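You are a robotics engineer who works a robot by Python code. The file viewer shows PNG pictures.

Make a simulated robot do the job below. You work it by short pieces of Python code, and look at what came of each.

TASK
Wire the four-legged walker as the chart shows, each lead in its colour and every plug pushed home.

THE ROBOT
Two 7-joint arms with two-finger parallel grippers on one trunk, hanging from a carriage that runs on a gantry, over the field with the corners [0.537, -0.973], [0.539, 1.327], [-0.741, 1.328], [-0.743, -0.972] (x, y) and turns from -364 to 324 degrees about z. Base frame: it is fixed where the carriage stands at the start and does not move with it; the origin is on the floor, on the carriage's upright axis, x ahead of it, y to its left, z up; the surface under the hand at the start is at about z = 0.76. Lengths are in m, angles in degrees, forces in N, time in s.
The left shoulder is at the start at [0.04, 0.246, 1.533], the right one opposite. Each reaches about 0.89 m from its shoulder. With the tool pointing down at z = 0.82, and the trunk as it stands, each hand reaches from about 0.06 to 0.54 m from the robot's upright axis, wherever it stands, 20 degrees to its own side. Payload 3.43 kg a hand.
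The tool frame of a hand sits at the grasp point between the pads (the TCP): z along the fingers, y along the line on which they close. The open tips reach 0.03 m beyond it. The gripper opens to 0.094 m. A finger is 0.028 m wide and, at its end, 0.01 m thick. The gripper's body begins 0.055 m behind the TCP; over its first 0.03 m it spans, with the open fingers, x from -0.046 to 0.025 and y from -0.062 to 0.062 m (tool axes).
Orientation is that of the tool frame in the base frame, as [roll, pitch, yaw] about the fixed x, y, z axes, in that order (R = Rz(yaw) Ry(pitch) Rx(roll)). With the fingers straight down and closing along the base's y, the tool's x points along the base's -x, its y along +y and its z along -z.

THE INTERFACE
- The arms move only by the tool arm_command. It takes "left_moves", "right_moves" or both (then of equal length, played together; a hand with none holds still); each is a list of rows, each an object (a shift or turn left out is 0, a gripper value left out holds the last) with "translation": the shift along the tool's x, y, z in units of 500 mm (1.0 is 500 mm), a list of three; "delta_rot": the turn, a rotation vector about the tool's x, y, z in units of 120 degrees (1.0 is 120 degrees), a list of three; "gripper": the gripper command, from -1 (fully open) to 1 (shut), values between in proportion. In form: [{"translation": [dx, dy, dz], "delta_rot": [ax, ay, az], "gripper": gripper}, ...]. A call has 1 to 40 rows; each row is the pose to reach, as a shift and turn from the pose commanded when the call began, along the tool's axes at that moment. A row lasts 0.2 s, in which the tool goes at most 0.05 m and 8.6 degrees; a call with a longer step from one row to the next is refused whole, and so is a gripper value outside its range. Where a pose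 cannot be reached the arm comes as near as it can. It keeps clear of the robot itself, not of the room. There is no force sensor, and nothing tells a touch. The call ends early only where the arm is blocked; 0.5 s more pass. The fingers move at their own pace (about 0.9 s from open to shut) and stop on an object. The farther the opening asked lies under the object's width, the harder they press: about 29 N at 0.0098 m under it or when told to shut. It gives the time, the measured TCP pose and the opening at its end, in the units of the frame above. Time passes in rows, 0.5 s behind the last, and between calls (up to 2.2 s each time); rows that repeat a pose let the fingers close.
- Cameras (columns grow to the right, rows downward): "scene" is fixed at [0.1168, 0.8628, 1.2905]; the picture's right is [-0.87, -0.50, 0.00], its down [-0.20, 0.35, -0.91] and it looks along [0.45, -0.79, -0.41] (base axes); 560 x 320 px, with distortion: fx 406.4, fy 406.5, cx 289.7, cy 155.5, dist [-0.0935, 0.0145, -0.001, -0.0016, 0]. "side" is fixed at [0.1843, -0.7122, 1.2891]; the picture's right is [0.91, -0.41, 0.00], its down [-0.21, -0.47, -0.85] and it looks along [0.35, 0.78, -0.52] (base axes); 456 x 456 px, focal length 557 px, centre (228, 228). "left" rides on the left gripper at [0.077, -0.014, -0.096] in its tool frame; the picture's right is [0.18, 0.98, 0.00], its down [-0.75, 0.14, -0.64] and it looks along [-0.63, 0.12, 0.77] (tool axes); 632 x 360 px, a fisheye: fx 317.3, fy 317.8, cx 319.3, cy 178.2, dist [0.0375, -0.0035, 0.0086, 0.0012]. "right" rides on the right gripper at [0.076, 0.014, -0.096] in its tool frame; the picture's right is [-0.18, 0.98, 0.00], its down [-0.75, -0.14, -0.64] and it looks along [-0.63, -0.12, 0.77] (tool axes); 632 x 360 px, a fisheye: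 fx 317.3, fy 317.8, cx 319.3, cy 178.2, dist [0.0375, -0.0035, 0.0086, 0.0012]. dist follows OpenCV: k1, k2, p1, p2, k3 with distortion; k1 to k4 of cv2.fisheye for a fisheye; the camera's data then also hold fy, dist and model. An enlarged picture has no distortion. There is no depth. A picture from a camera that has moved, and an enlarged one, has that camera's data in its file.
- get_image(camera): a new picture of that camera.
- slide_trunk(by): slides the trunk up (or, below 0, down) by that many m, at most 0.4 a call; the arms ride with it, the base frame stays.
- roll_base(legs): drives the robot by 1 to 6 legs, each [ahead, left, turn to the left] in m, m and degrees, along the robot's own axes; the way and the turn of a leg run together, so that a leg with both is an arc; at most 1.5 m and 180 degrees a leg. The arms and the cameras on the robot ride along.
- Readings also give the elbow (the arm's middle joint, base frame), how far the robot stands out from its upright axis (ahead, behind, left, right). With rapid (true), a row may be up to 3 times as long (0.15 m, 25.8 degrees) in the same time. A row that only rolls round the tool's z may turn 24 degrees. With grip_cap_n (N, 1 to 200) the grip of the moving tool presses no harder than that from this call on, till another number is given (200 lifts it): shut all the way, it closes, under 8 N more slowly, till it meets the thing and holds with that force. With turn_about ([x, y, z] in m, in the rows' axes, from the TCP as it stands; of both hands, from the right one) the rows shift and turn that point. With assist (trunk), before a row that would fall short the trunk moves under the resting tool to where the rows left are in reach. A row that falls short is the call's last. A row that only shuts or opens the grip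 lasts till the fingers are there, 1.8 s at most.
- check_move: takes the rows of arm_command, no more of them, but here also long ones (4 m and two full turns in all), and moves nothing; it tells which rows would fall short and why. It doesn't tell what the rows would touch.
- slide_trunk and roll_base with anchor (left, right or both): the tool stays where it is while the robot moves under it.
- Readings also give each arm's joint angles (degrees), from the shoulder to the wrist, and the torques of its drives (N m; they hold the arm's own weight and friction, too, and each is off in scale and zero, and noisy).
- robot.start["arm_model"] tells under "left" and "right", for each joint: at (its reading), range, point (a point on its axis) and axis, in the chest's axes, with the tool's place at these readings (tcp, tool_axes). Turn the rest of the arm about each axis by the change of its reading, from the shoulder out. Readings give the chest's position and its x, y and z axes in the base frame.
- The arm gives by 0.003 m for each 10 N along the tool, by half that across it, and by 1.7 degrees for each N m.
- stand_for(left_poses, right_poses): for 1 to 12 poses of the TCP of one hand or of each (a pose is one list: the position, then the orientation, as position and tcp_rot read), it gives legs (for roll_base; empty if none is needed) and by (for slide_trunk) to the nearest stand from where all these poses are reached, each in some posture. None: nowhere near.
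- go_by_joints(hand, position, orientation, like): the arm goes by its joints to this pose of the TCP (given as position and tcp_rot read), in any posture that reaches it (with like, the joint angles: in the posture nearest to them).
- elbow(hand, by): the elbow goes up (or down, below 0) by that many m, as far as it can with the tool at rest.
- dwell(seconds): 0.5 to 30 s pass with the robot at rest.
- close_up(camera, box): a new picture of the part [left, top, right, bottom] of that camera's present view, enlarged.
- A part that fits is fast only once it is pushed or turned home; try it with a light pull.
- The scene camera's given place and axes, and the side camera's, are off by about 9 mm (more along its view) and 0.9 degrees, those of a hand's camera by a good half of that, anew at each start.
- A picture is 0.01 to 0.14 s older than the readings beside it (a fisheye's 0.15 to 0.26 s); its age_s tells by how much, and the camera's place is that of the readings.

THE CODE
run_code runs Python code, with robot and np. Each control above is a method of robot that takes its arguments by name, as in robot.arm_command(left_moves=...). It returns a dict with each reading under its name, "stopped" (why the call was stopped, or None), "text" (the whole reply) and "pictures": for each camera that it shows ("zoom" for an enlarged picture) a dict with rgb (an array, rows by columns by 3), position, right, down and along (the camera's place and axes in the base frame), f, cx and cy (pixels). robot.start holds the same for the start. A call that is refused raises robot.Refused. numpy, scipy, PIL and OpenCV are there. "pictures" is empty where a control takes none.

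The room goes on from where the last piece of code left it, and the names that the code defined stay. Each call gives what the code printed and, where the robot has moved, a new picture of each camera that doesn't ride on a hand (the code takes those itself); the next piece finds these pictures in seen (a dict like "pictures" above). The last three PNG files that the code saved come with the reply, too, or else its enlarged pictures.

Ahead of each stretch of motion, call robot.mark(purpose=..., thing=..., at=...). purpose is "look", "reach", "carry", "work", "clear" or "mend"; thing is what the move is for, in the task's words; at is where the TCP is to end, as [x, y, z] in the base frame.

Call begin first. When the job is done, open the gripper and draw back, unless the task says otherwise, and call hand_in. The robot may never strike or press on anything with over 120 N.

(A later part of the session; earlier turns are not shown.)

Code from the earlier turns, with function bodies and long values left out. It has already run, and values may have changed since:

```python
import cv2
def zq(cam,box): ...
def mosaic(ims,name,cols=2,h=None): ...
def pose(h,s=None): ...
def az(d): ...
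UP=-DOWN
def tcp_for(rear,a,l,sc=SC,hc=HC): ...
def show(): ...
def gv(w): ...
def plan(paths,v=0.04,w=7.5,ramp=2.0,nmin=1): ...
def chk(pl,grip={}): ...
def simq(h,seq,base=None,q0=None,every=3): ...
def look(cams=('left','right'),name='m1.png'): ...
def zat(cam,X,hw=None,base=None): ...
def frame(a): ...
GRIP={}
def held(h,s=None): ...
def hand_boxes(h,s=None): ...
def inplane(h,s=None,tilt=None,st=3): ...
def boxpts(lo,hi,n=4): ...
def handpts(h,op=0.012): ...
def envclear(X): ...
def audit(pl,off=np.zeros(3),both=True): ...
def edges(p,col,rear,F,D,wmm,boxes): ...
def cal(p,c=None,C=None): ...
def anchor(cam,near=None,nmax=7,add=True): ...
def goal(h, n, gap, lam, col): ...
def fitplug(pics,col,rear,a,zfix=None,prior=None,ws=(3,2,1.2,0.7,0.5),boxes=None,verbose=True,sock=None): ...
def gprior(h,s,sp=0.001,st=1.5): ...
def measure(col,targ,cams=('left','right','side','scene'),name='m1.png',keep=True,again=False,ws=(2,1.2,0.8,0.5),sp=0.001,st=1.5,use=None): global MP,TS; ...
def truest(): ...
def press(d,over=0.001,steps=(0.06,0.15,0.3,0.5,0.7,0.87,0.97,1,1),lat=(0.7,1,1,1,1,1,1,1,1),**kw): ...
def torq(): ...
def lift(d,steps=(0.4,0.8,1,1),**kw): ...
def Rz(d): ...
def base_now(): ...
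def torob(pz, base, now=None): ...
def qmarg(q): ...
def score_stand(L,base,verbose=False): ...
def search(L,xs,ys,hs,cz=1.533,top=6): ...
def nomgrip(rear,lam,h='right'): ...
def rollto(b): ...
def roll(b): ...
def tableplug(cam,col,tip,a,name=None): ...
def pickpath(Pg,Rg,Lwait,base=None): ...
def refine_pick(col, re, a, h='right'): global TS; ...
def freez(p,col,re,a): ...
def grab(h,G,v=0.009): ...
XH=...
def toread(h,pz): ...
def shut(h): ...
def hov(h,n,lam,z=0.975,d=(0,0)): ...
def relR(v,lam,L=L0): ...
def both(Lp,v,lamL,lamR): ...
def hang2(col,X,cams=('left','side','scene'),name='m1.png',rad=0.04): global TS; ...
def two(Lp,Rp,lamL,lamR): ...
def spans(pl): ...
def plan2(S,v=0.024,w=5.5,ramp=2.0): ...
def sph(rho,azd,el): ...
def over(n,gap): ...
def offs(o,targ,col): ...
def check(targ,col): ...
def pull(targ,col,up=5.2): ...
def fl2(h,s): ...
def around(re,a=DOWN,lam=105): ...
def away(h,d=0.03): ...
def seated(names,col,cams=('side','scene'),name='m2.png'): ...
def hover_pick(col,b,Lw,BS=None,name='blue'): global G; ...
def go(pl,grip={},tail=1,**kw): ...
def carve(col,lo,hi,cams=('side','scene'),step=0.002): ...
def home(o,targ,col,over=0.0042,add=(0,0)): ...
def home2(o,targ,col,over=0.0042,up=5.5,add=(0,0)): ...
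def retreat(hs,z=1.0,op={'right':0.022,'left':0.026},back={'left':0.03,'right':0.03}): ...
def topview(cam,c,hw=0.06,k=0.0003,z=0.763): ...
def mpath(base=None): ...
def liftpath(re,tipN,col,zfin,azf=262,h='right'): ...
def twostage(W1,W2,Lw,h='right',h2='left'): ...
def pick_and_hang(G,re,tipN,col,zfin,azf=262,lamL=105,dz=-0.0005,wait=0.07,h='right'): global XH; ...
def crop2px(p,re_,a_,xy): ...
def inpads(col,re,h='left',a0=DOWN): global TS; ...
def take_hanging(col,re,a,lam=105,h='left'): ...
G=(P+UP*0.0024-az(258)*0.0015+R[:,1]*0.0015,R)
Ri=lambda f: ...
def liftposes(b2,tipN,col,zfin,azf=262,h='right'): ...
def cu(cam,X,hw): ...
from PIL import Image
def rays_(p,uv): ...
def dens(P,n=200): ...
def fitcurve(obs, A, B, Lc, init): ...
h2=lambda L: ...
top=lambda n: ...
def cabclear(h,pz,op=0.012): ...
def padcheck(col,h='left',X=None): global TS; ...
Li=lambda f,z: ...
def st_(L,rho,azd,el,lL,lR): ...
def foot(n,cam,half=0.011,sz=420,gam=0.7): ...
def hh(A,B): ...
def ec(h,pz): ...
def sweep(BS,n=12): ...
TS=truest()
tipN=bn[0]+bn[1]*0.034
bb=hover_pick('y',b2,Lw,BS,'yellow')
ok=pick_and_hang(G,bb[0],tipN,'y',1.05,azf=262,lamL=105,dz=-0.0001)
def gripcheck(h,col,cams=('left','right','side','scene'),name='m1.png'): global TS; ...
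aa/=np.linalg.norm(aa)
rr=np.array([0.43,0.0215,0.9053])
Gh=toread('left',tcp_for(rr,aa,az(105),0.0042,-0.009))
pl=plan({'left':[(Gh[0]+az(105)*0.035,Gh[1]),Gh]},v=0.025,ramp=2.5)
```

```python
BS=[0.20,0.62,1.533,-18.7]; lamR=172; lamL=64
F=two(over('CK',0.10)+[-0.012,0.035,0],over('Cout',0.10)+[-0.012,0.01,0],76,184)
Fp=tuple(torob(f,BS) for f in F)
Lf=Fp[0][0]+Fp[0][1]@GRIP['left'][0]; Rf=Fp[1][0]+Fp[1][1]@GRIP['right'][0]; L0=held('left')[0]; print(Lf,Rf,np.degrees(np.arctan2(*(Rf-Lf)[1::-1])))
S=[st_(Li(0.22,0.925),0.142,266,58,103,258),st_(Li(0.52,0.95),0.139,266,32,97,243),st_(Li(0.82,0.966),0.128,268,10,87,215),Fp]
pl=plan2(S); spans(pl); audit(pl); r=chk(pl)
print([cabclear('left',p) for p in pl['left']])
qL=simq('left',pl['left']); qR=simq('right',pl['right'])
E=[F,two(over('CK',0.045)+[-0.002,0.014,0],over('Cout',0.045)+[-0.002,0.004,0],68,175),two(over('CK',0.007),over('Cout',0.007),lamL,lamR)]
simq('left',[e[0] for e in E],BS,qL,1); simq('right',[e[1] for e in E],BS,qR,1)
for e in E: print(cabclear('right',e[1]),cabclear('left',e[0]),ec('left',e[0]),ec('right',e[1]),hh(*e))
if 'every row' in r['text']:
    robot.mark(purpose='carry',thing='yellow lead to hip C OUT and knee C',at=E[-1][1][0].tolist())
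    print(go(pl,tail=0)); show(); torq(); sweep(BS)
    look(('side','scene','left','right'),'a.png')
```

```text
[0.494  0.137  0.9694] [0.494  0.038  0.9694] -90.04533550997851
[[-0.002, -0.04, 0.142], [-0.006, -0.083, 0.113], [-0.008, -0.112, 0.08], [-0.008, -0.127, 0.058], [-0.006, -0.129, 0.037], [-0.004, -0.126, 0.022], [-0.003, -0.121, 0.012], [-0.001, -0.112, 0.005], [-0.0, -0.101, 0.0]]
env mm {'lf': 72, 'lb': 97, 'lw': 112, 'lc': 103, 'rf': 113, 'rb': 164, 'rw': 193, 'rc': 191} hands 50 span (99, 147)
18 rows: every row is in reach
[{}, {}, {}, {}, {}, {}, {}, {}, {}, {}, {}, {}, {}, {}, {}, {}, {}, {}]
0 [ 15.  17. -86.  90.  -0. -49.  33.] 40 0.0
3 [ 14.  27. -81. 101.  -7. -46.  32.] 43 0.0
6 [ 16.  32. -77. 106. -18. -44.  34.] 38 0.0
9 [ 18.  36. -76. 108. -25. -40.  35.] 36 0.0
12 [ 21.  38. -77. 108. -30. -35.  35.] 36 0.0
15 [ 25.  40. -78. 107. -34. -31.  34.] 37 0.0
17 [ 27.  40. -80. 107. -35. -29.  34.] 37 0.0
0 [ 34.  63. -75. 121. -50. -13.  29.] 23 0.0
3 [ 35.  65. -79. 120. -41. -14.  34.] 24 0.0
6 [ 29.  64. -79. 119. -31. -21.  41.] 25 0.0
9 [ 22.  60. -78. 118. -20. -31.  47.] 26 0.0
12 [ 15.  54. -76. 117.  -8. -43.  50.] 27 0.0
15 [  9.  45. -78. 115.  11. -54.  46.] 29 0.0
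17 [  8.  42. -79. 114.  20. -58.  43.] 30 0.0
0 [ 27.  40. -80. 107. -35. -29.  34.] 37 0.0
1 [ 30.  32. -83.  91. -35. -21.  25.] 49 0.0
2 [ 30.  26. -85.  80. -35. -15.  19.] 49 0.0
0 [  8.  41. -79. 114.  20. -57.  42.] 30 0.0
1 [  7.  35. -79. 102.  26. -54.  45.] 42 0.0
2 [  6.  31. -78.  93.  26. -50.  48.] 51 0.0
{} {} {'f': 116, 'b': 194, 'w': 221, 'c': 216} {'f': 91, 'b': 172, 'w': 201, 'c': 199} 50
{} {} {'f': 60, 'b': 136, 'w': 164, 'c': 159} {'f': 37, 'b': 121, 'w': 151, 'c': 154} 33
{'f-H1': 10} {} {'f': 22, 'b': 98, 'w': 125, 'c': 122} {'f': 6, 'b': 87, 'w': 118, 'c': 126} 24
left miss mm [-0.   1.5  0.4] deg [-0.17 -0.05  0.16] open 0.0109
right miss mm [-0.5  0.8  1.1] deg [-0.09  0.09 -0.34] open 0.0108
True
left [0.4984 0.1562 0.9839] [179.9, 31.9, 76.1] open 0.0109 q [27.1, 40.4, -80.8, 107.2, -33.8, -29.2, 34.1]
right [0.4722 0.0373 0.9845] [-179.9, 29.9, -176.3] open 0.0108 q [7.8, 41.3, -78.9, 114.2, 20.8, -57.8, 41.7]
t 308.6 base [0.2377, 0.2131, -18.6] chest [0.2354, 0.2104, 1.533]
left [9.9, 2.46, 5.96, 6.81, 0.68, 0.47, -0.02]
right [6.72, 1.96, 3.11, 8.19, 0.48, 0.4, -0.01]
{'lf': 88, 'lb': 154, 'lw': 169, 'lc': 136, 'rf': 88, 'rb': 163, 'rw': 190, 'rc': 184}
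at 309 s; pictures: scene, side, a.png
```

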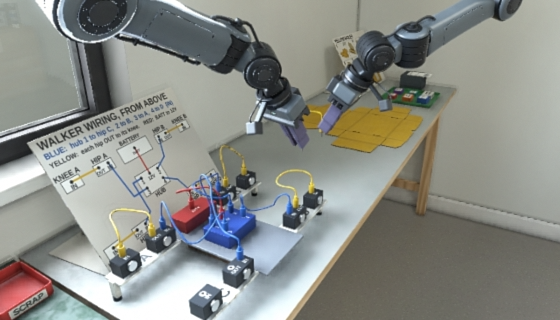

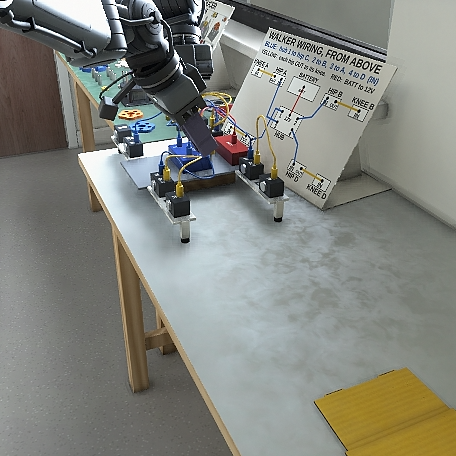

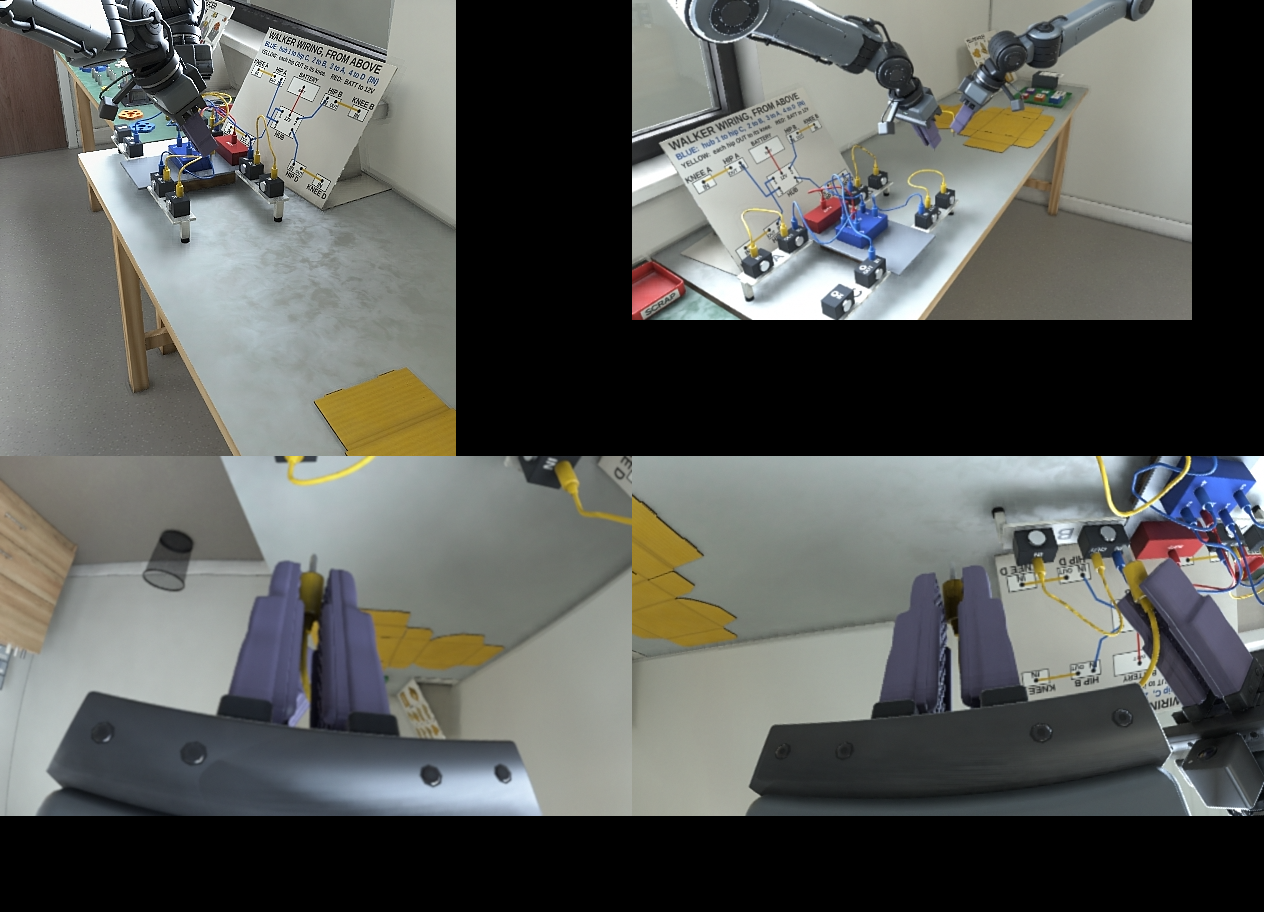

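```python
r=roll(BS); print(r['stopped'],held('left'),held('right'))
if r['stopped'] is None and np.linalg.norm(base_now()[:2]-BS[:2])<0.01:
    pl=plan2(E[1:],v=0.02); audit(pl)
    print(go(pl)); T={'left':'CK','right':'Cout'}
    o=measure('y',T,sp=0.0015,st=2,ws=(3,2,1.2,0.8,0.5))
```

```text
rolled [  0.2     0.618   1.534 -18.705]
None (array([0.4579, 0.5447, 0.9696]), array([ 0.0008, -0.003 , -1.    ])) (array([0.4588, 0.4446, 0.9702]), array([-0.0017, -0.0016, -1.    ]))
env mm {'lf': 22, 'lb': 98, 'lw': 125, 'lc': 122, 'rf': 6, 'rb': 87, 'rw': 118, 'rc': 126} hands 24 span (74, 99)
left miss mm [ 0.4 -0.8 -1. ] deg [-0.21 -0.09  0.21] open 0.0109
right miss mm [1.3 0.4 1. ] deg [-0.  -0.   0.4] open 0.0108
True
left ['CK'] rot [0.   0.04 0.01] shift [ 0.8  -0.22 -0.13] res px 0.0
right ['Cout', 'CK'] rot [ 0.06 -0.    0.06] shift [-0.7   0.38 -0.29] res px 0.1
fit y rear [0.4701 0.5114 0.8757] a [-0.0009 -0.0297 -0.9996] n [31, 51, 0, 1] medres 0.58 sd [0.04 0.03 0.04] [0.4 0.3]
left grip [-8.15 -0.16 22.49] tilt 30.2 0.6
   CK tip off mm [-0.57 -1.3   6.45] front gap 20.44 tilt [-0.1 -1.7]
fit y rear [0.4707 0.4388 0.8761] a [-0.0358  0.008  -0.9993] n [0, 35, 26, 0] medres 0.97 sd [0.11 0.05 0.08] [1.  0.4]
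right grip [-11.37   0.25  23.55] tilt 32.1 0.2
   Cout tip off mm [-1.11  1.38  6.83] front gap 20.82 tilt [-2.   0.5]
at 314 s; pictures: scene, side, m1.png
```

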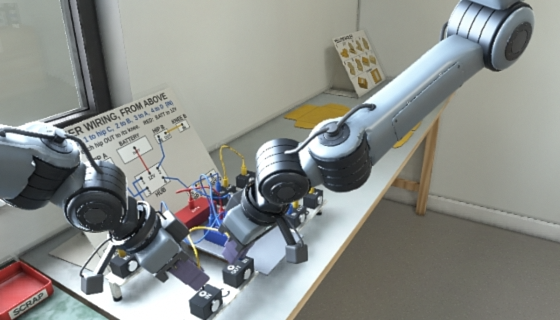

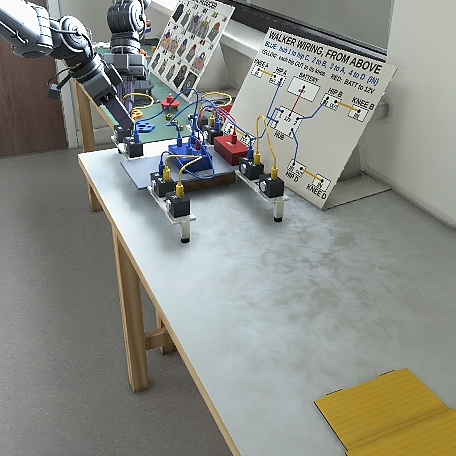

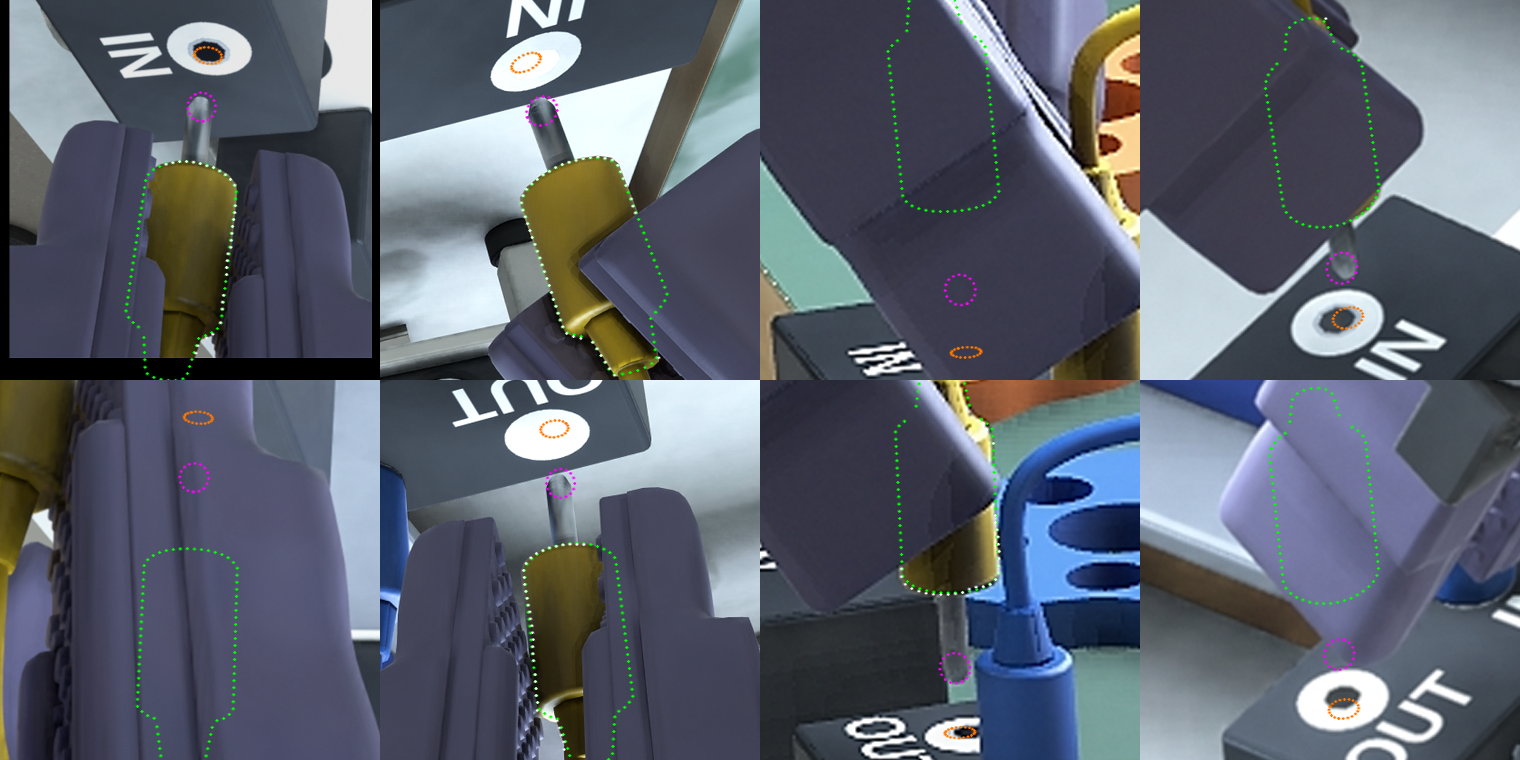

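```python
o2=home2(o,T,'y')
look(('side','scene','left','right'),None)
mosaic([foot('CK','left'),foot('CK','right'),foot('Cout','right'),foot('Cout','side')],'m2.png',cols=4)
```

```text
{'left': array([-0.57, -1.18, 20.44]), 'right': array([-0.96,  1.35, 20.82])}
left miss mm [-0.6  1.   4.7] deg [-0.32  0.25 -0.15] open 0.011
right miss mm [-2.3  0.7  1.5] deg [ 0.2  -0.43 -0.45] open 0.0108
left [9.92, 0.52, 4.49, 1.69, 0.7, -0.47, -0.04]
right [4.39, 1.87, 1.95, 3.53, 0.45, -0.26, -0.02]
left no rings
right no rings
fit y rear [0.4716 0.5137 0.856 ] a [ 0.0057 -0.0129 -0.9999] n [32, 28, 0, 0] medres 0.74 sd [0.05 0.04 0.06] [0.4 0.3]
   CK tip off mm [  1.17   1.63 -13.27] front gap 0.73 tilt [ 0.3 -0.7]
fit y rear [0.471  0.439  0.8543] a [-0.0827  0.0217 -0.9963] n [0, 36, 17, 0] medres 0.65 sd [0.35 0.11 0.21] [1.2 0.5]
   Cout tip off mm [ -2.44   2.09 -14.79] front gap -0.84 tilt [-4.7  1.2]
left in hand [-7.44 -0.42 20.81] gap by hand -0.3
right in hand [-11.2    0.25  22.7 ] gap by hand -1.55
NOT HOME [np.float64(-0.30262159406913014), np.float64(-1.5530342148798448), np.float64(0.7274484121577718), np.float64(-0.8428960548330089)]
at 317 s; pictures: scene, side, m1.png, m2.png
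```

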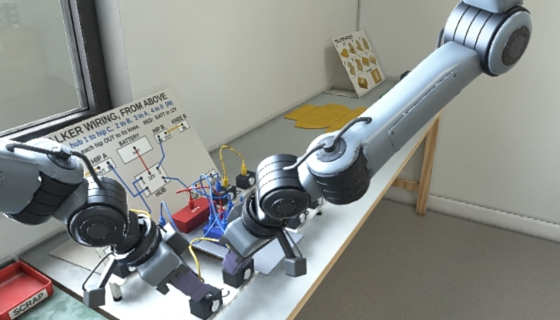

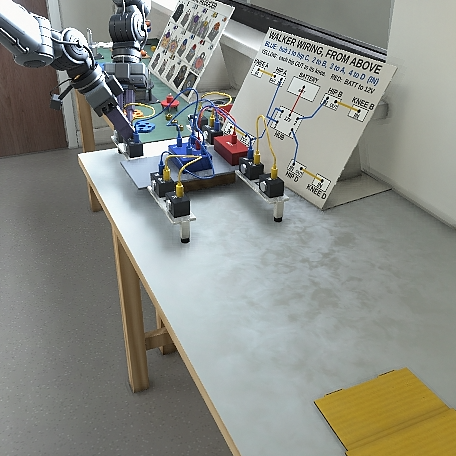

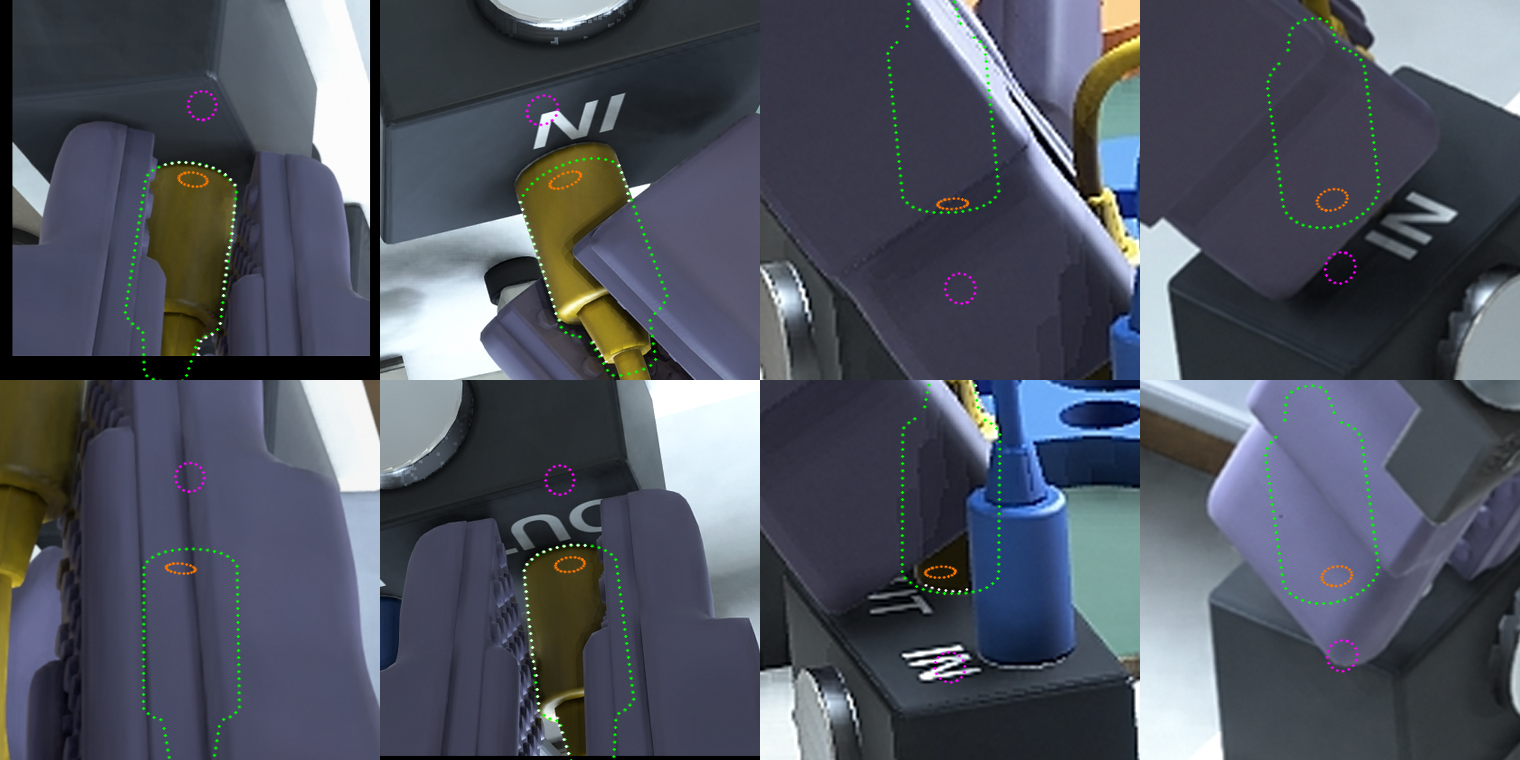

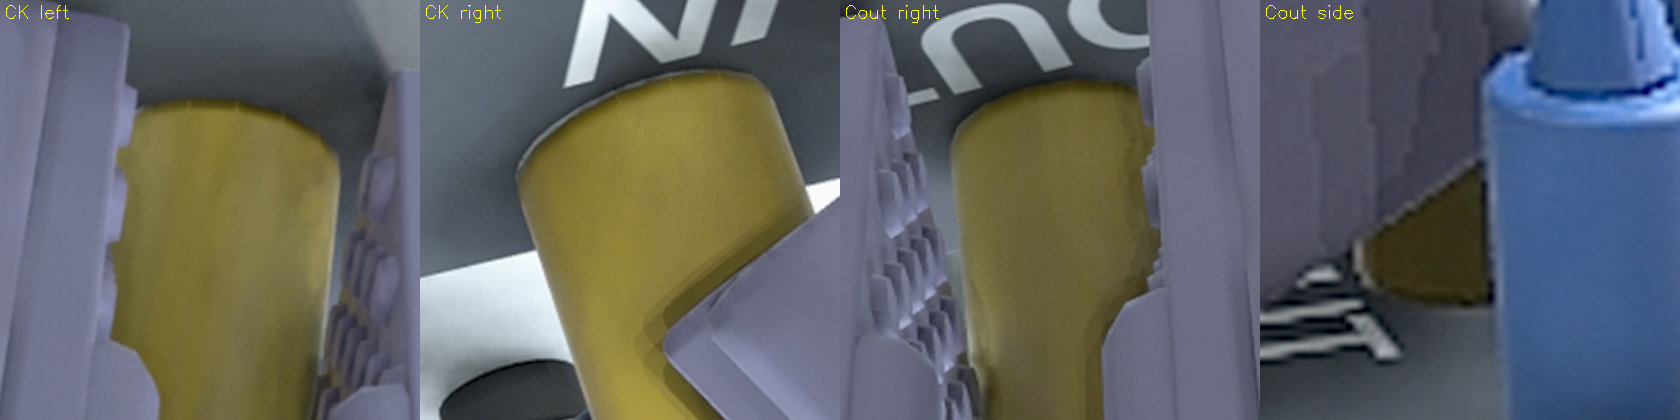

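```python
o3=pull(T,'y',5.5)
look(('side','scene','left','right'),None)
mosaic([foot('CK','left'),foot('CK','right'),foot('Cout','right'),foot('Cout','side')],'m2.png',cols=4)
```

```text
left miss mm [-0.3 -0.3 -5.3] deg [ 0.29 -0.33  0.11] open 0.0109
right miss mm [ 0.1 -0.2 -5.4] deg [0.13 0.28 0.15] open 0.0108
left [12.28, 0.33, 6.94, 7.54, 0.1, 0.79, -0.02]
right [5.85, 2.13, 4.09, 5.91, 1.15, -0.15, 0.15]
left no rings
right no rings
fit y rear [0.4693 0.5131 0.8557] a [ 0.0173  0.0032 -0.9998] n [32, 26, 0, 1] medres 0.54 sd [0.05 0.04 0.06] [0.4 0.3]
   CK tip off mm [ -0.73   1.52 -13.63] front gap 0.36 tilt [1.  0.2]
fit y rear [0.4743 0.4395 0.8546] a [-0.0492  0.016  -0.9987] n [0, 34, 3, 0] medres 0.66 sd [0.8  0.23 0.48] [1.6 0.6]
   Cout tip off mm [  2.09   2.43 -14.65] front gap -0.67 tilt [-2.8  0.9]
left in hand [-7.85 -0.34 21.42] gap by hand -0.38
right in hand [-11.65   0.06  23.91] gap by hand -0.52
at 317 s; pictures: scene, side, m1.png, m2.png
```

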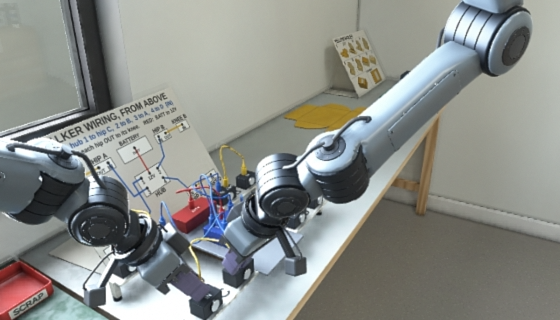

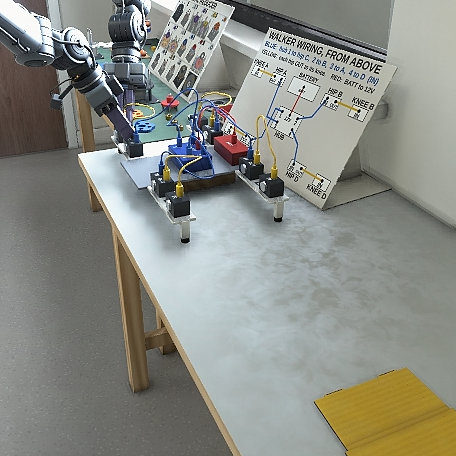

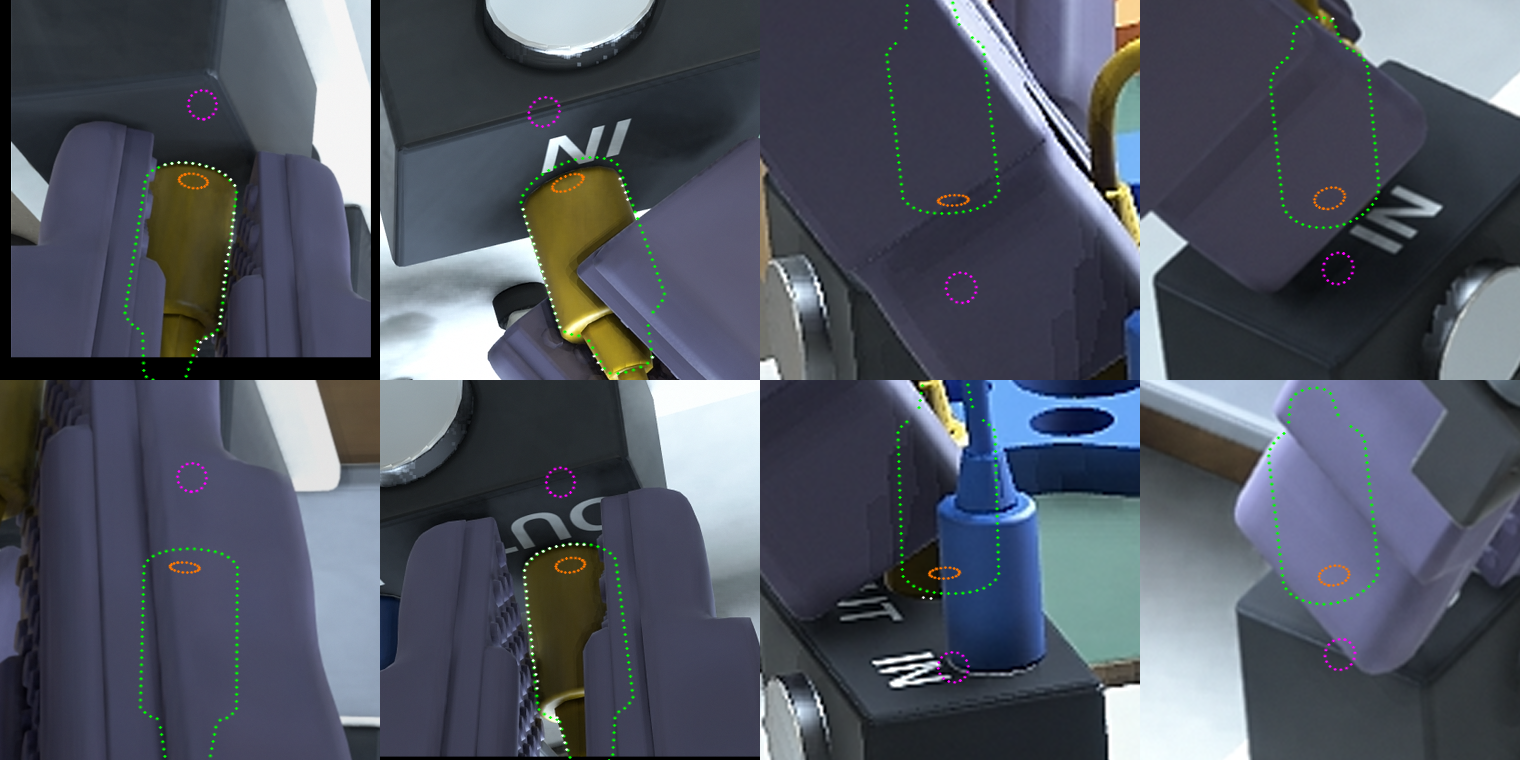

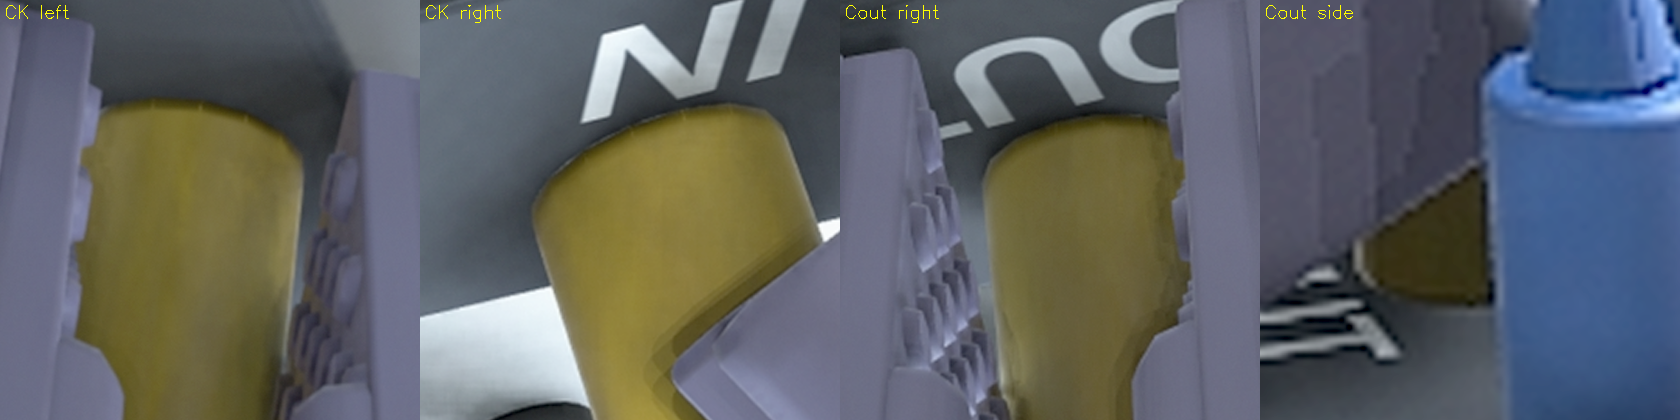

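```python
PL_,RL_=pose('left'); PR_,RR_=pose('right')
ll=az(66); lr=az(170)
WL=[(PL_+ll*0.024+UP*0.033,RL_),(PL_+az(75)*0.052+UP*0.085,Rz(6)@RL_),(PL_+[0.0,0.13,0.18],Rz(26)@RL_)]
WR=[(PR_+lr*0.021+UP*0.035,RR_),(PR_+lr*0.04+UP*0.09,Rz(3)@RR_),(PR_+[-0.05,-0.09,0.18],Rz(40)@RR_)]
pl=plan({'left':WL,'right':WR},v=0.032,ramp=2.5)
for h in pl: pl[h]=[pose(h)]+pl[h]
n=len(pl['left']); g={'right':[gv(0.0165)]*5+[gv(0.022)]*2+[-1.0]*(n-7),'left':[gv(0.019)]*4+[gv(0.026)]*3+[-1.0]*(n-7)}
audit(pl,both=False); r=chk(pl,g); simq('right',pl['right']); simq('left',pl['left']); print([round(p[0][2],3) for p in pl['right']],[round(p[0][2],3) for p in pl['left']])
if 'every row' in r['text']:
    robot.mark(purpose='clear',thing='yellow lead at leg C',at=WR[-1][0].tolist())
    print(go(pl,g,tail=0)); show()
    look(('side','scene','left','right'),'a.png')
    seated(['H1','Cin','H2','Bin','H3','Ain','H4','Din','12V'],'bbbbbbbbr',name='m1.png')
    seated(['BATT','Aout','AK','Bout','BK','Cout','CK','Dout','DK'],'ryyyyyyyy',name='m2.png')
```

```text
env mm {'lf': 0, 'lb': 69, 'lw': 97, 'lc': 108, 'rf': 0, 'rb': 62, 'rw': 95, 'rc': 111} hands 25 span 
12 rows: every row is in reach
0 [  5.  29. -78.  88.  25. -46.  49.] 52 0.0
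3 [  4.  34. -81. 100.  33. -52.  43.] 44 0.0
6 [  4.  47. -79. 120.  26. -56.  36.] 24 0.0
9 [ 10.  65. -69. 128. -13. -42.  52.] 16 0.0
11 [ 12.  69. -68. 127. -18. -34.  51.] 17 0.0
0 [ 29.  24. -85.  75. -33. -14.  16.] 47 0.0
3 [ 30.  31. -84.  86. -36. -16.  20.] 48 0.0
6 [ 29.  44. -81. 105. -35. -23.  31.] 39 0.0
9 [ 25.  58. -78. 123. -29. -30.  41.] 21 0.0
11 [ 23.  61. -77. 127. -27. -32.  43.] 17 0.0
[np.float64(0.868), np.float64(0.873), np.float64(0.888), np.float64(0.916), np.float64(0.945), np.float64(0.975), np.float64(1.002), np.float64(1.022), np.float64(1.036), np.float64(1.045), np.float64(1.048), np.float64(1.048)] [np.float64(0.87), np.float64(0.874), np.float64(0.886), np.float64(0.908), np.float64(0.931), np.float64(0.954), np.float64(0.976), np.float64(0.997), np.float64(1.017), np.float64(1.035), np.float64(1.046), np.float64(1.05)]
left miss mm [ 3.5 -1.   2.7] deg [ 0.4 -0.  -0.3] open 0.0941
right miss mm [ 0.5 -0.1  5. ] deg [-0.18  0.12  0.05] open 0.0938
True
left [0.4822 0.6582 1.0524] [179.7, 31.5, 89.7] open 0.0941 q [22.4, 61.4, -75.7, 126.7, -28.5, -31.8, 43.3]
right [0.4001 0.3501 1.0529] [179.7, 29.9, -148.0] open 0.0938 q [16.2, 68.8, -71.7, 128.0, -18.4, -34.9, 53.2]
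t 320.7 base [0.2005, 0.6178, -18.5] chest [0.2015, 0.6185, 1.5337]
at 321 s; pictures: scene, side, a.png, m1.png, m2.png
```

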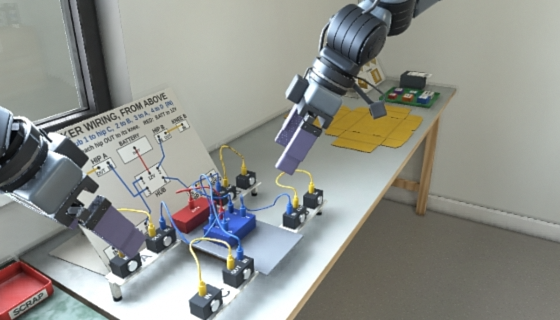

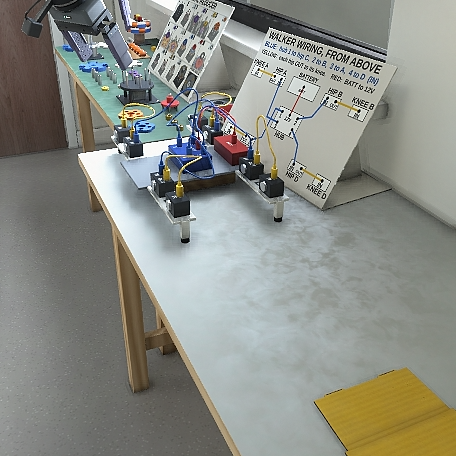

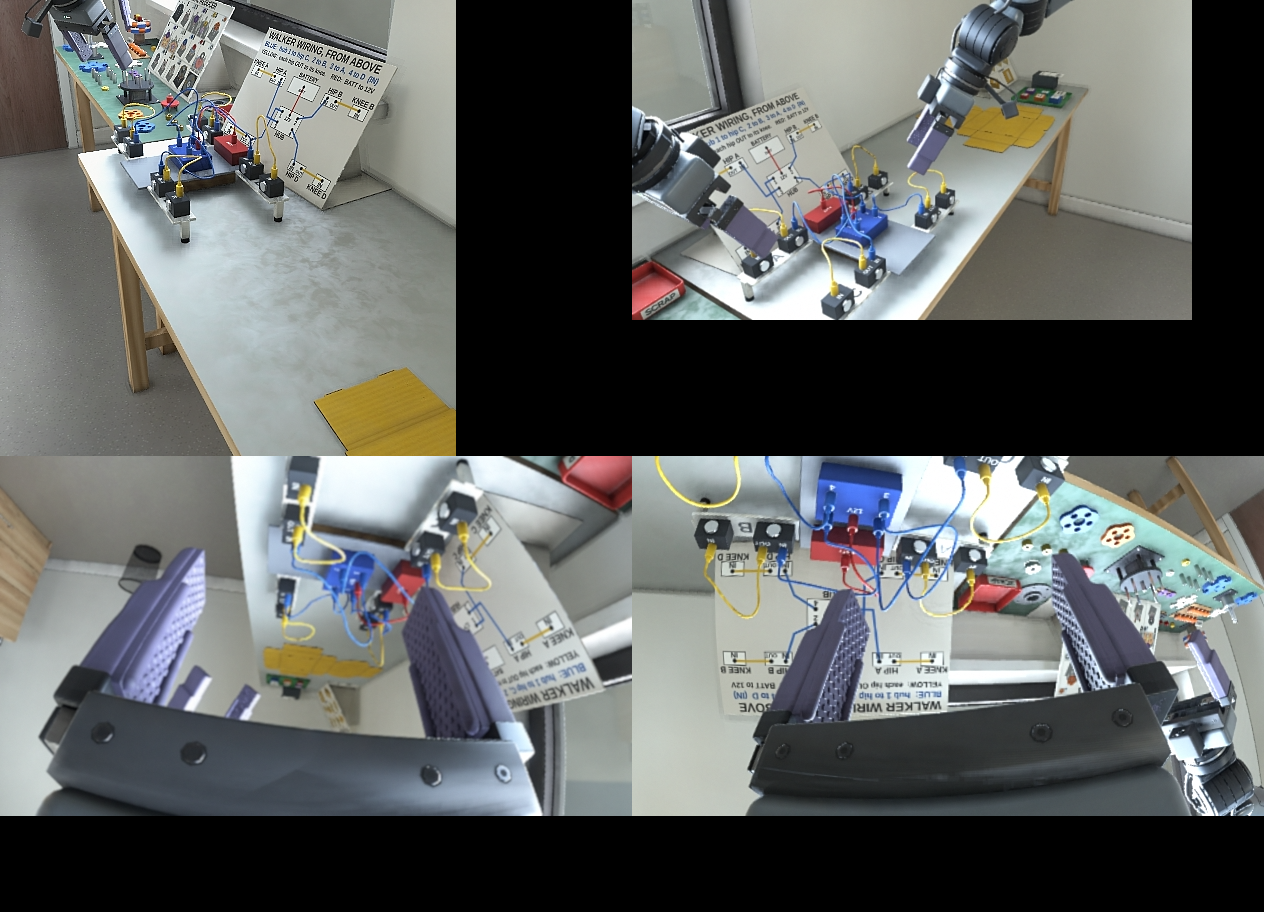

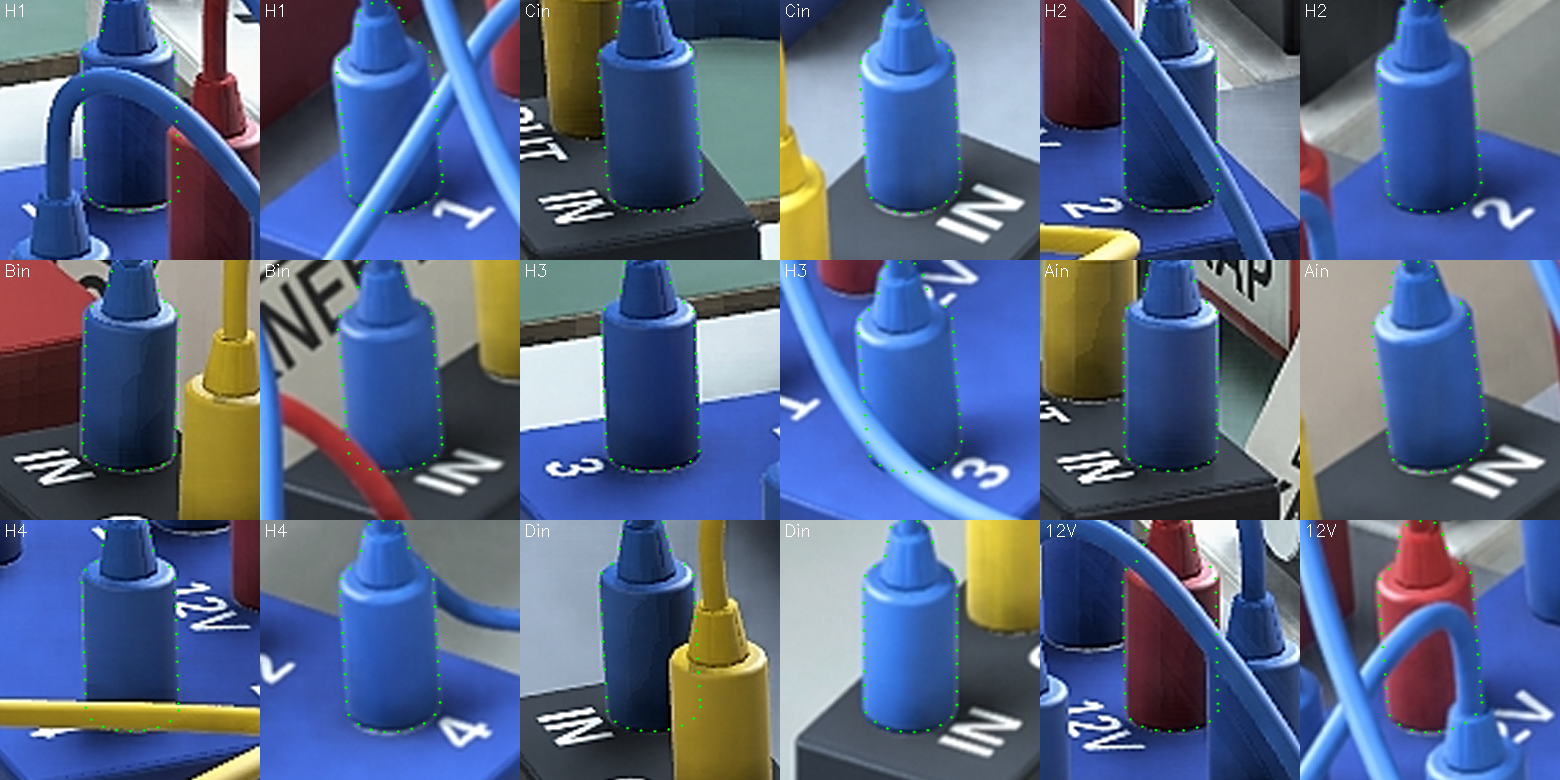

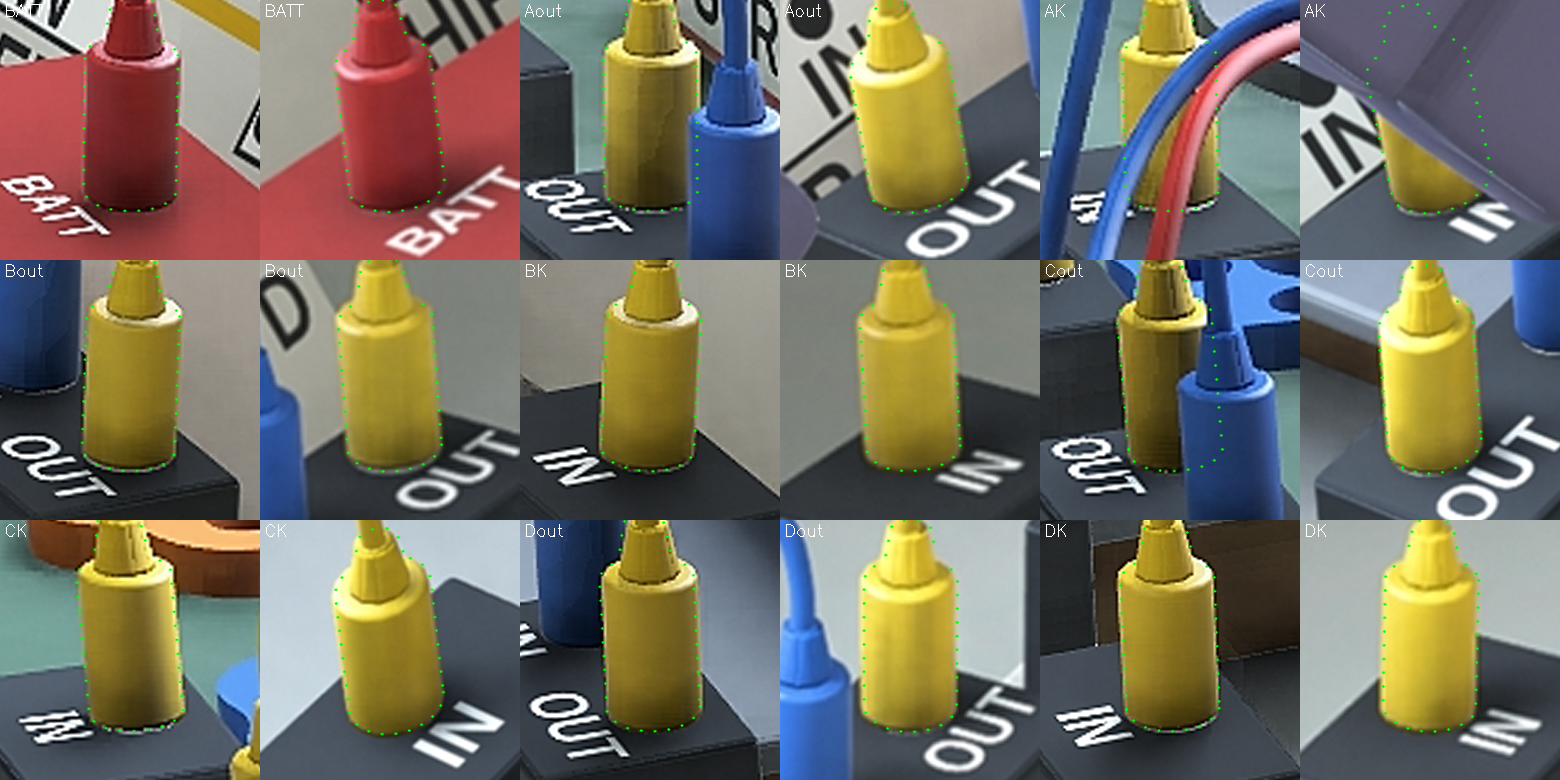

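```python
p1=zq('side',[230,20,410,200]); p2=zq('scene',[95,160,335,297]); p3=zq('side',[105,85,295,245]); p4=zq('scene',[150,215,330,318])
def sv(p,nm,k=2):
    Image.fromarray(cv2.resize(np.asarray(p['rgb']).astype(np.uint8),None,fx=k,fy=k,interpolation=cv2.INTER_CUBIC)).save(nm)
sv(p1,'a.png'); sv(p2,'b.png'); sv(p3,'c.png')
```

```text
at 321 s; pictures: a.png, b.png, c.png
```

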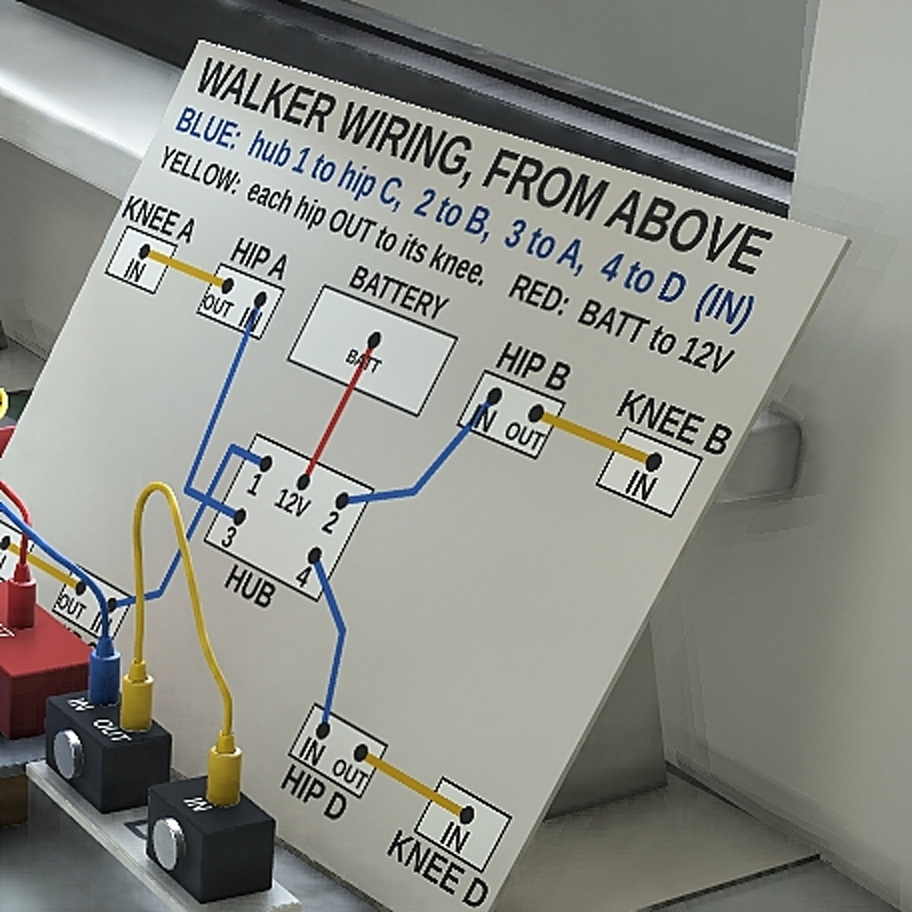

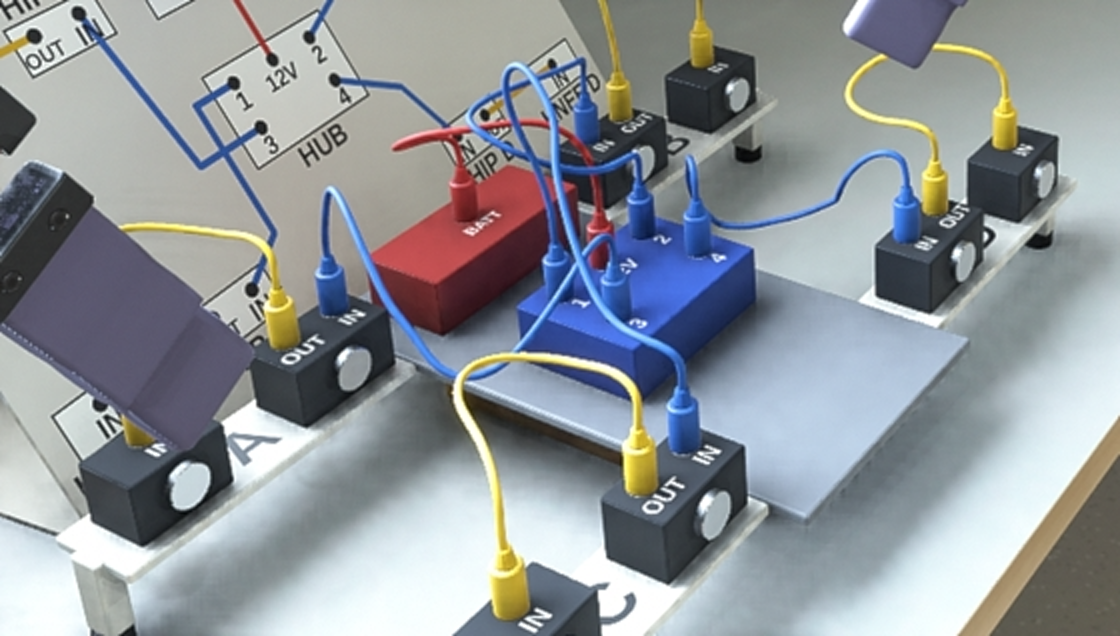

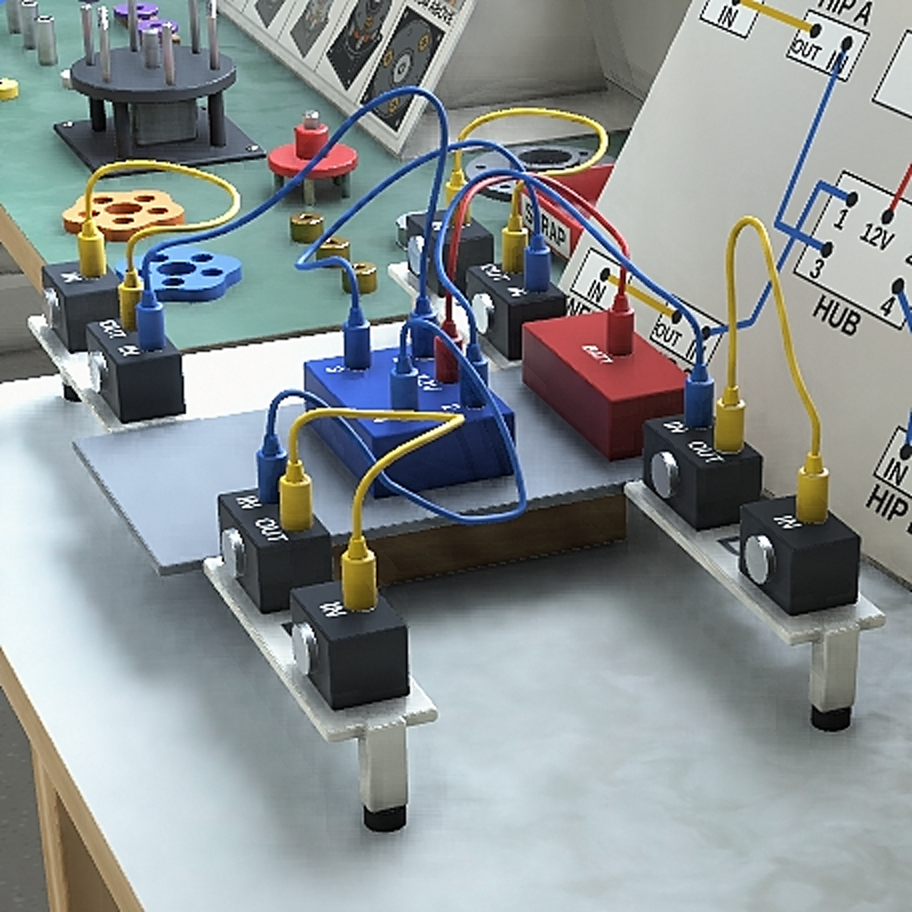

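Request:
hand_in()

```text
Handed in.
```

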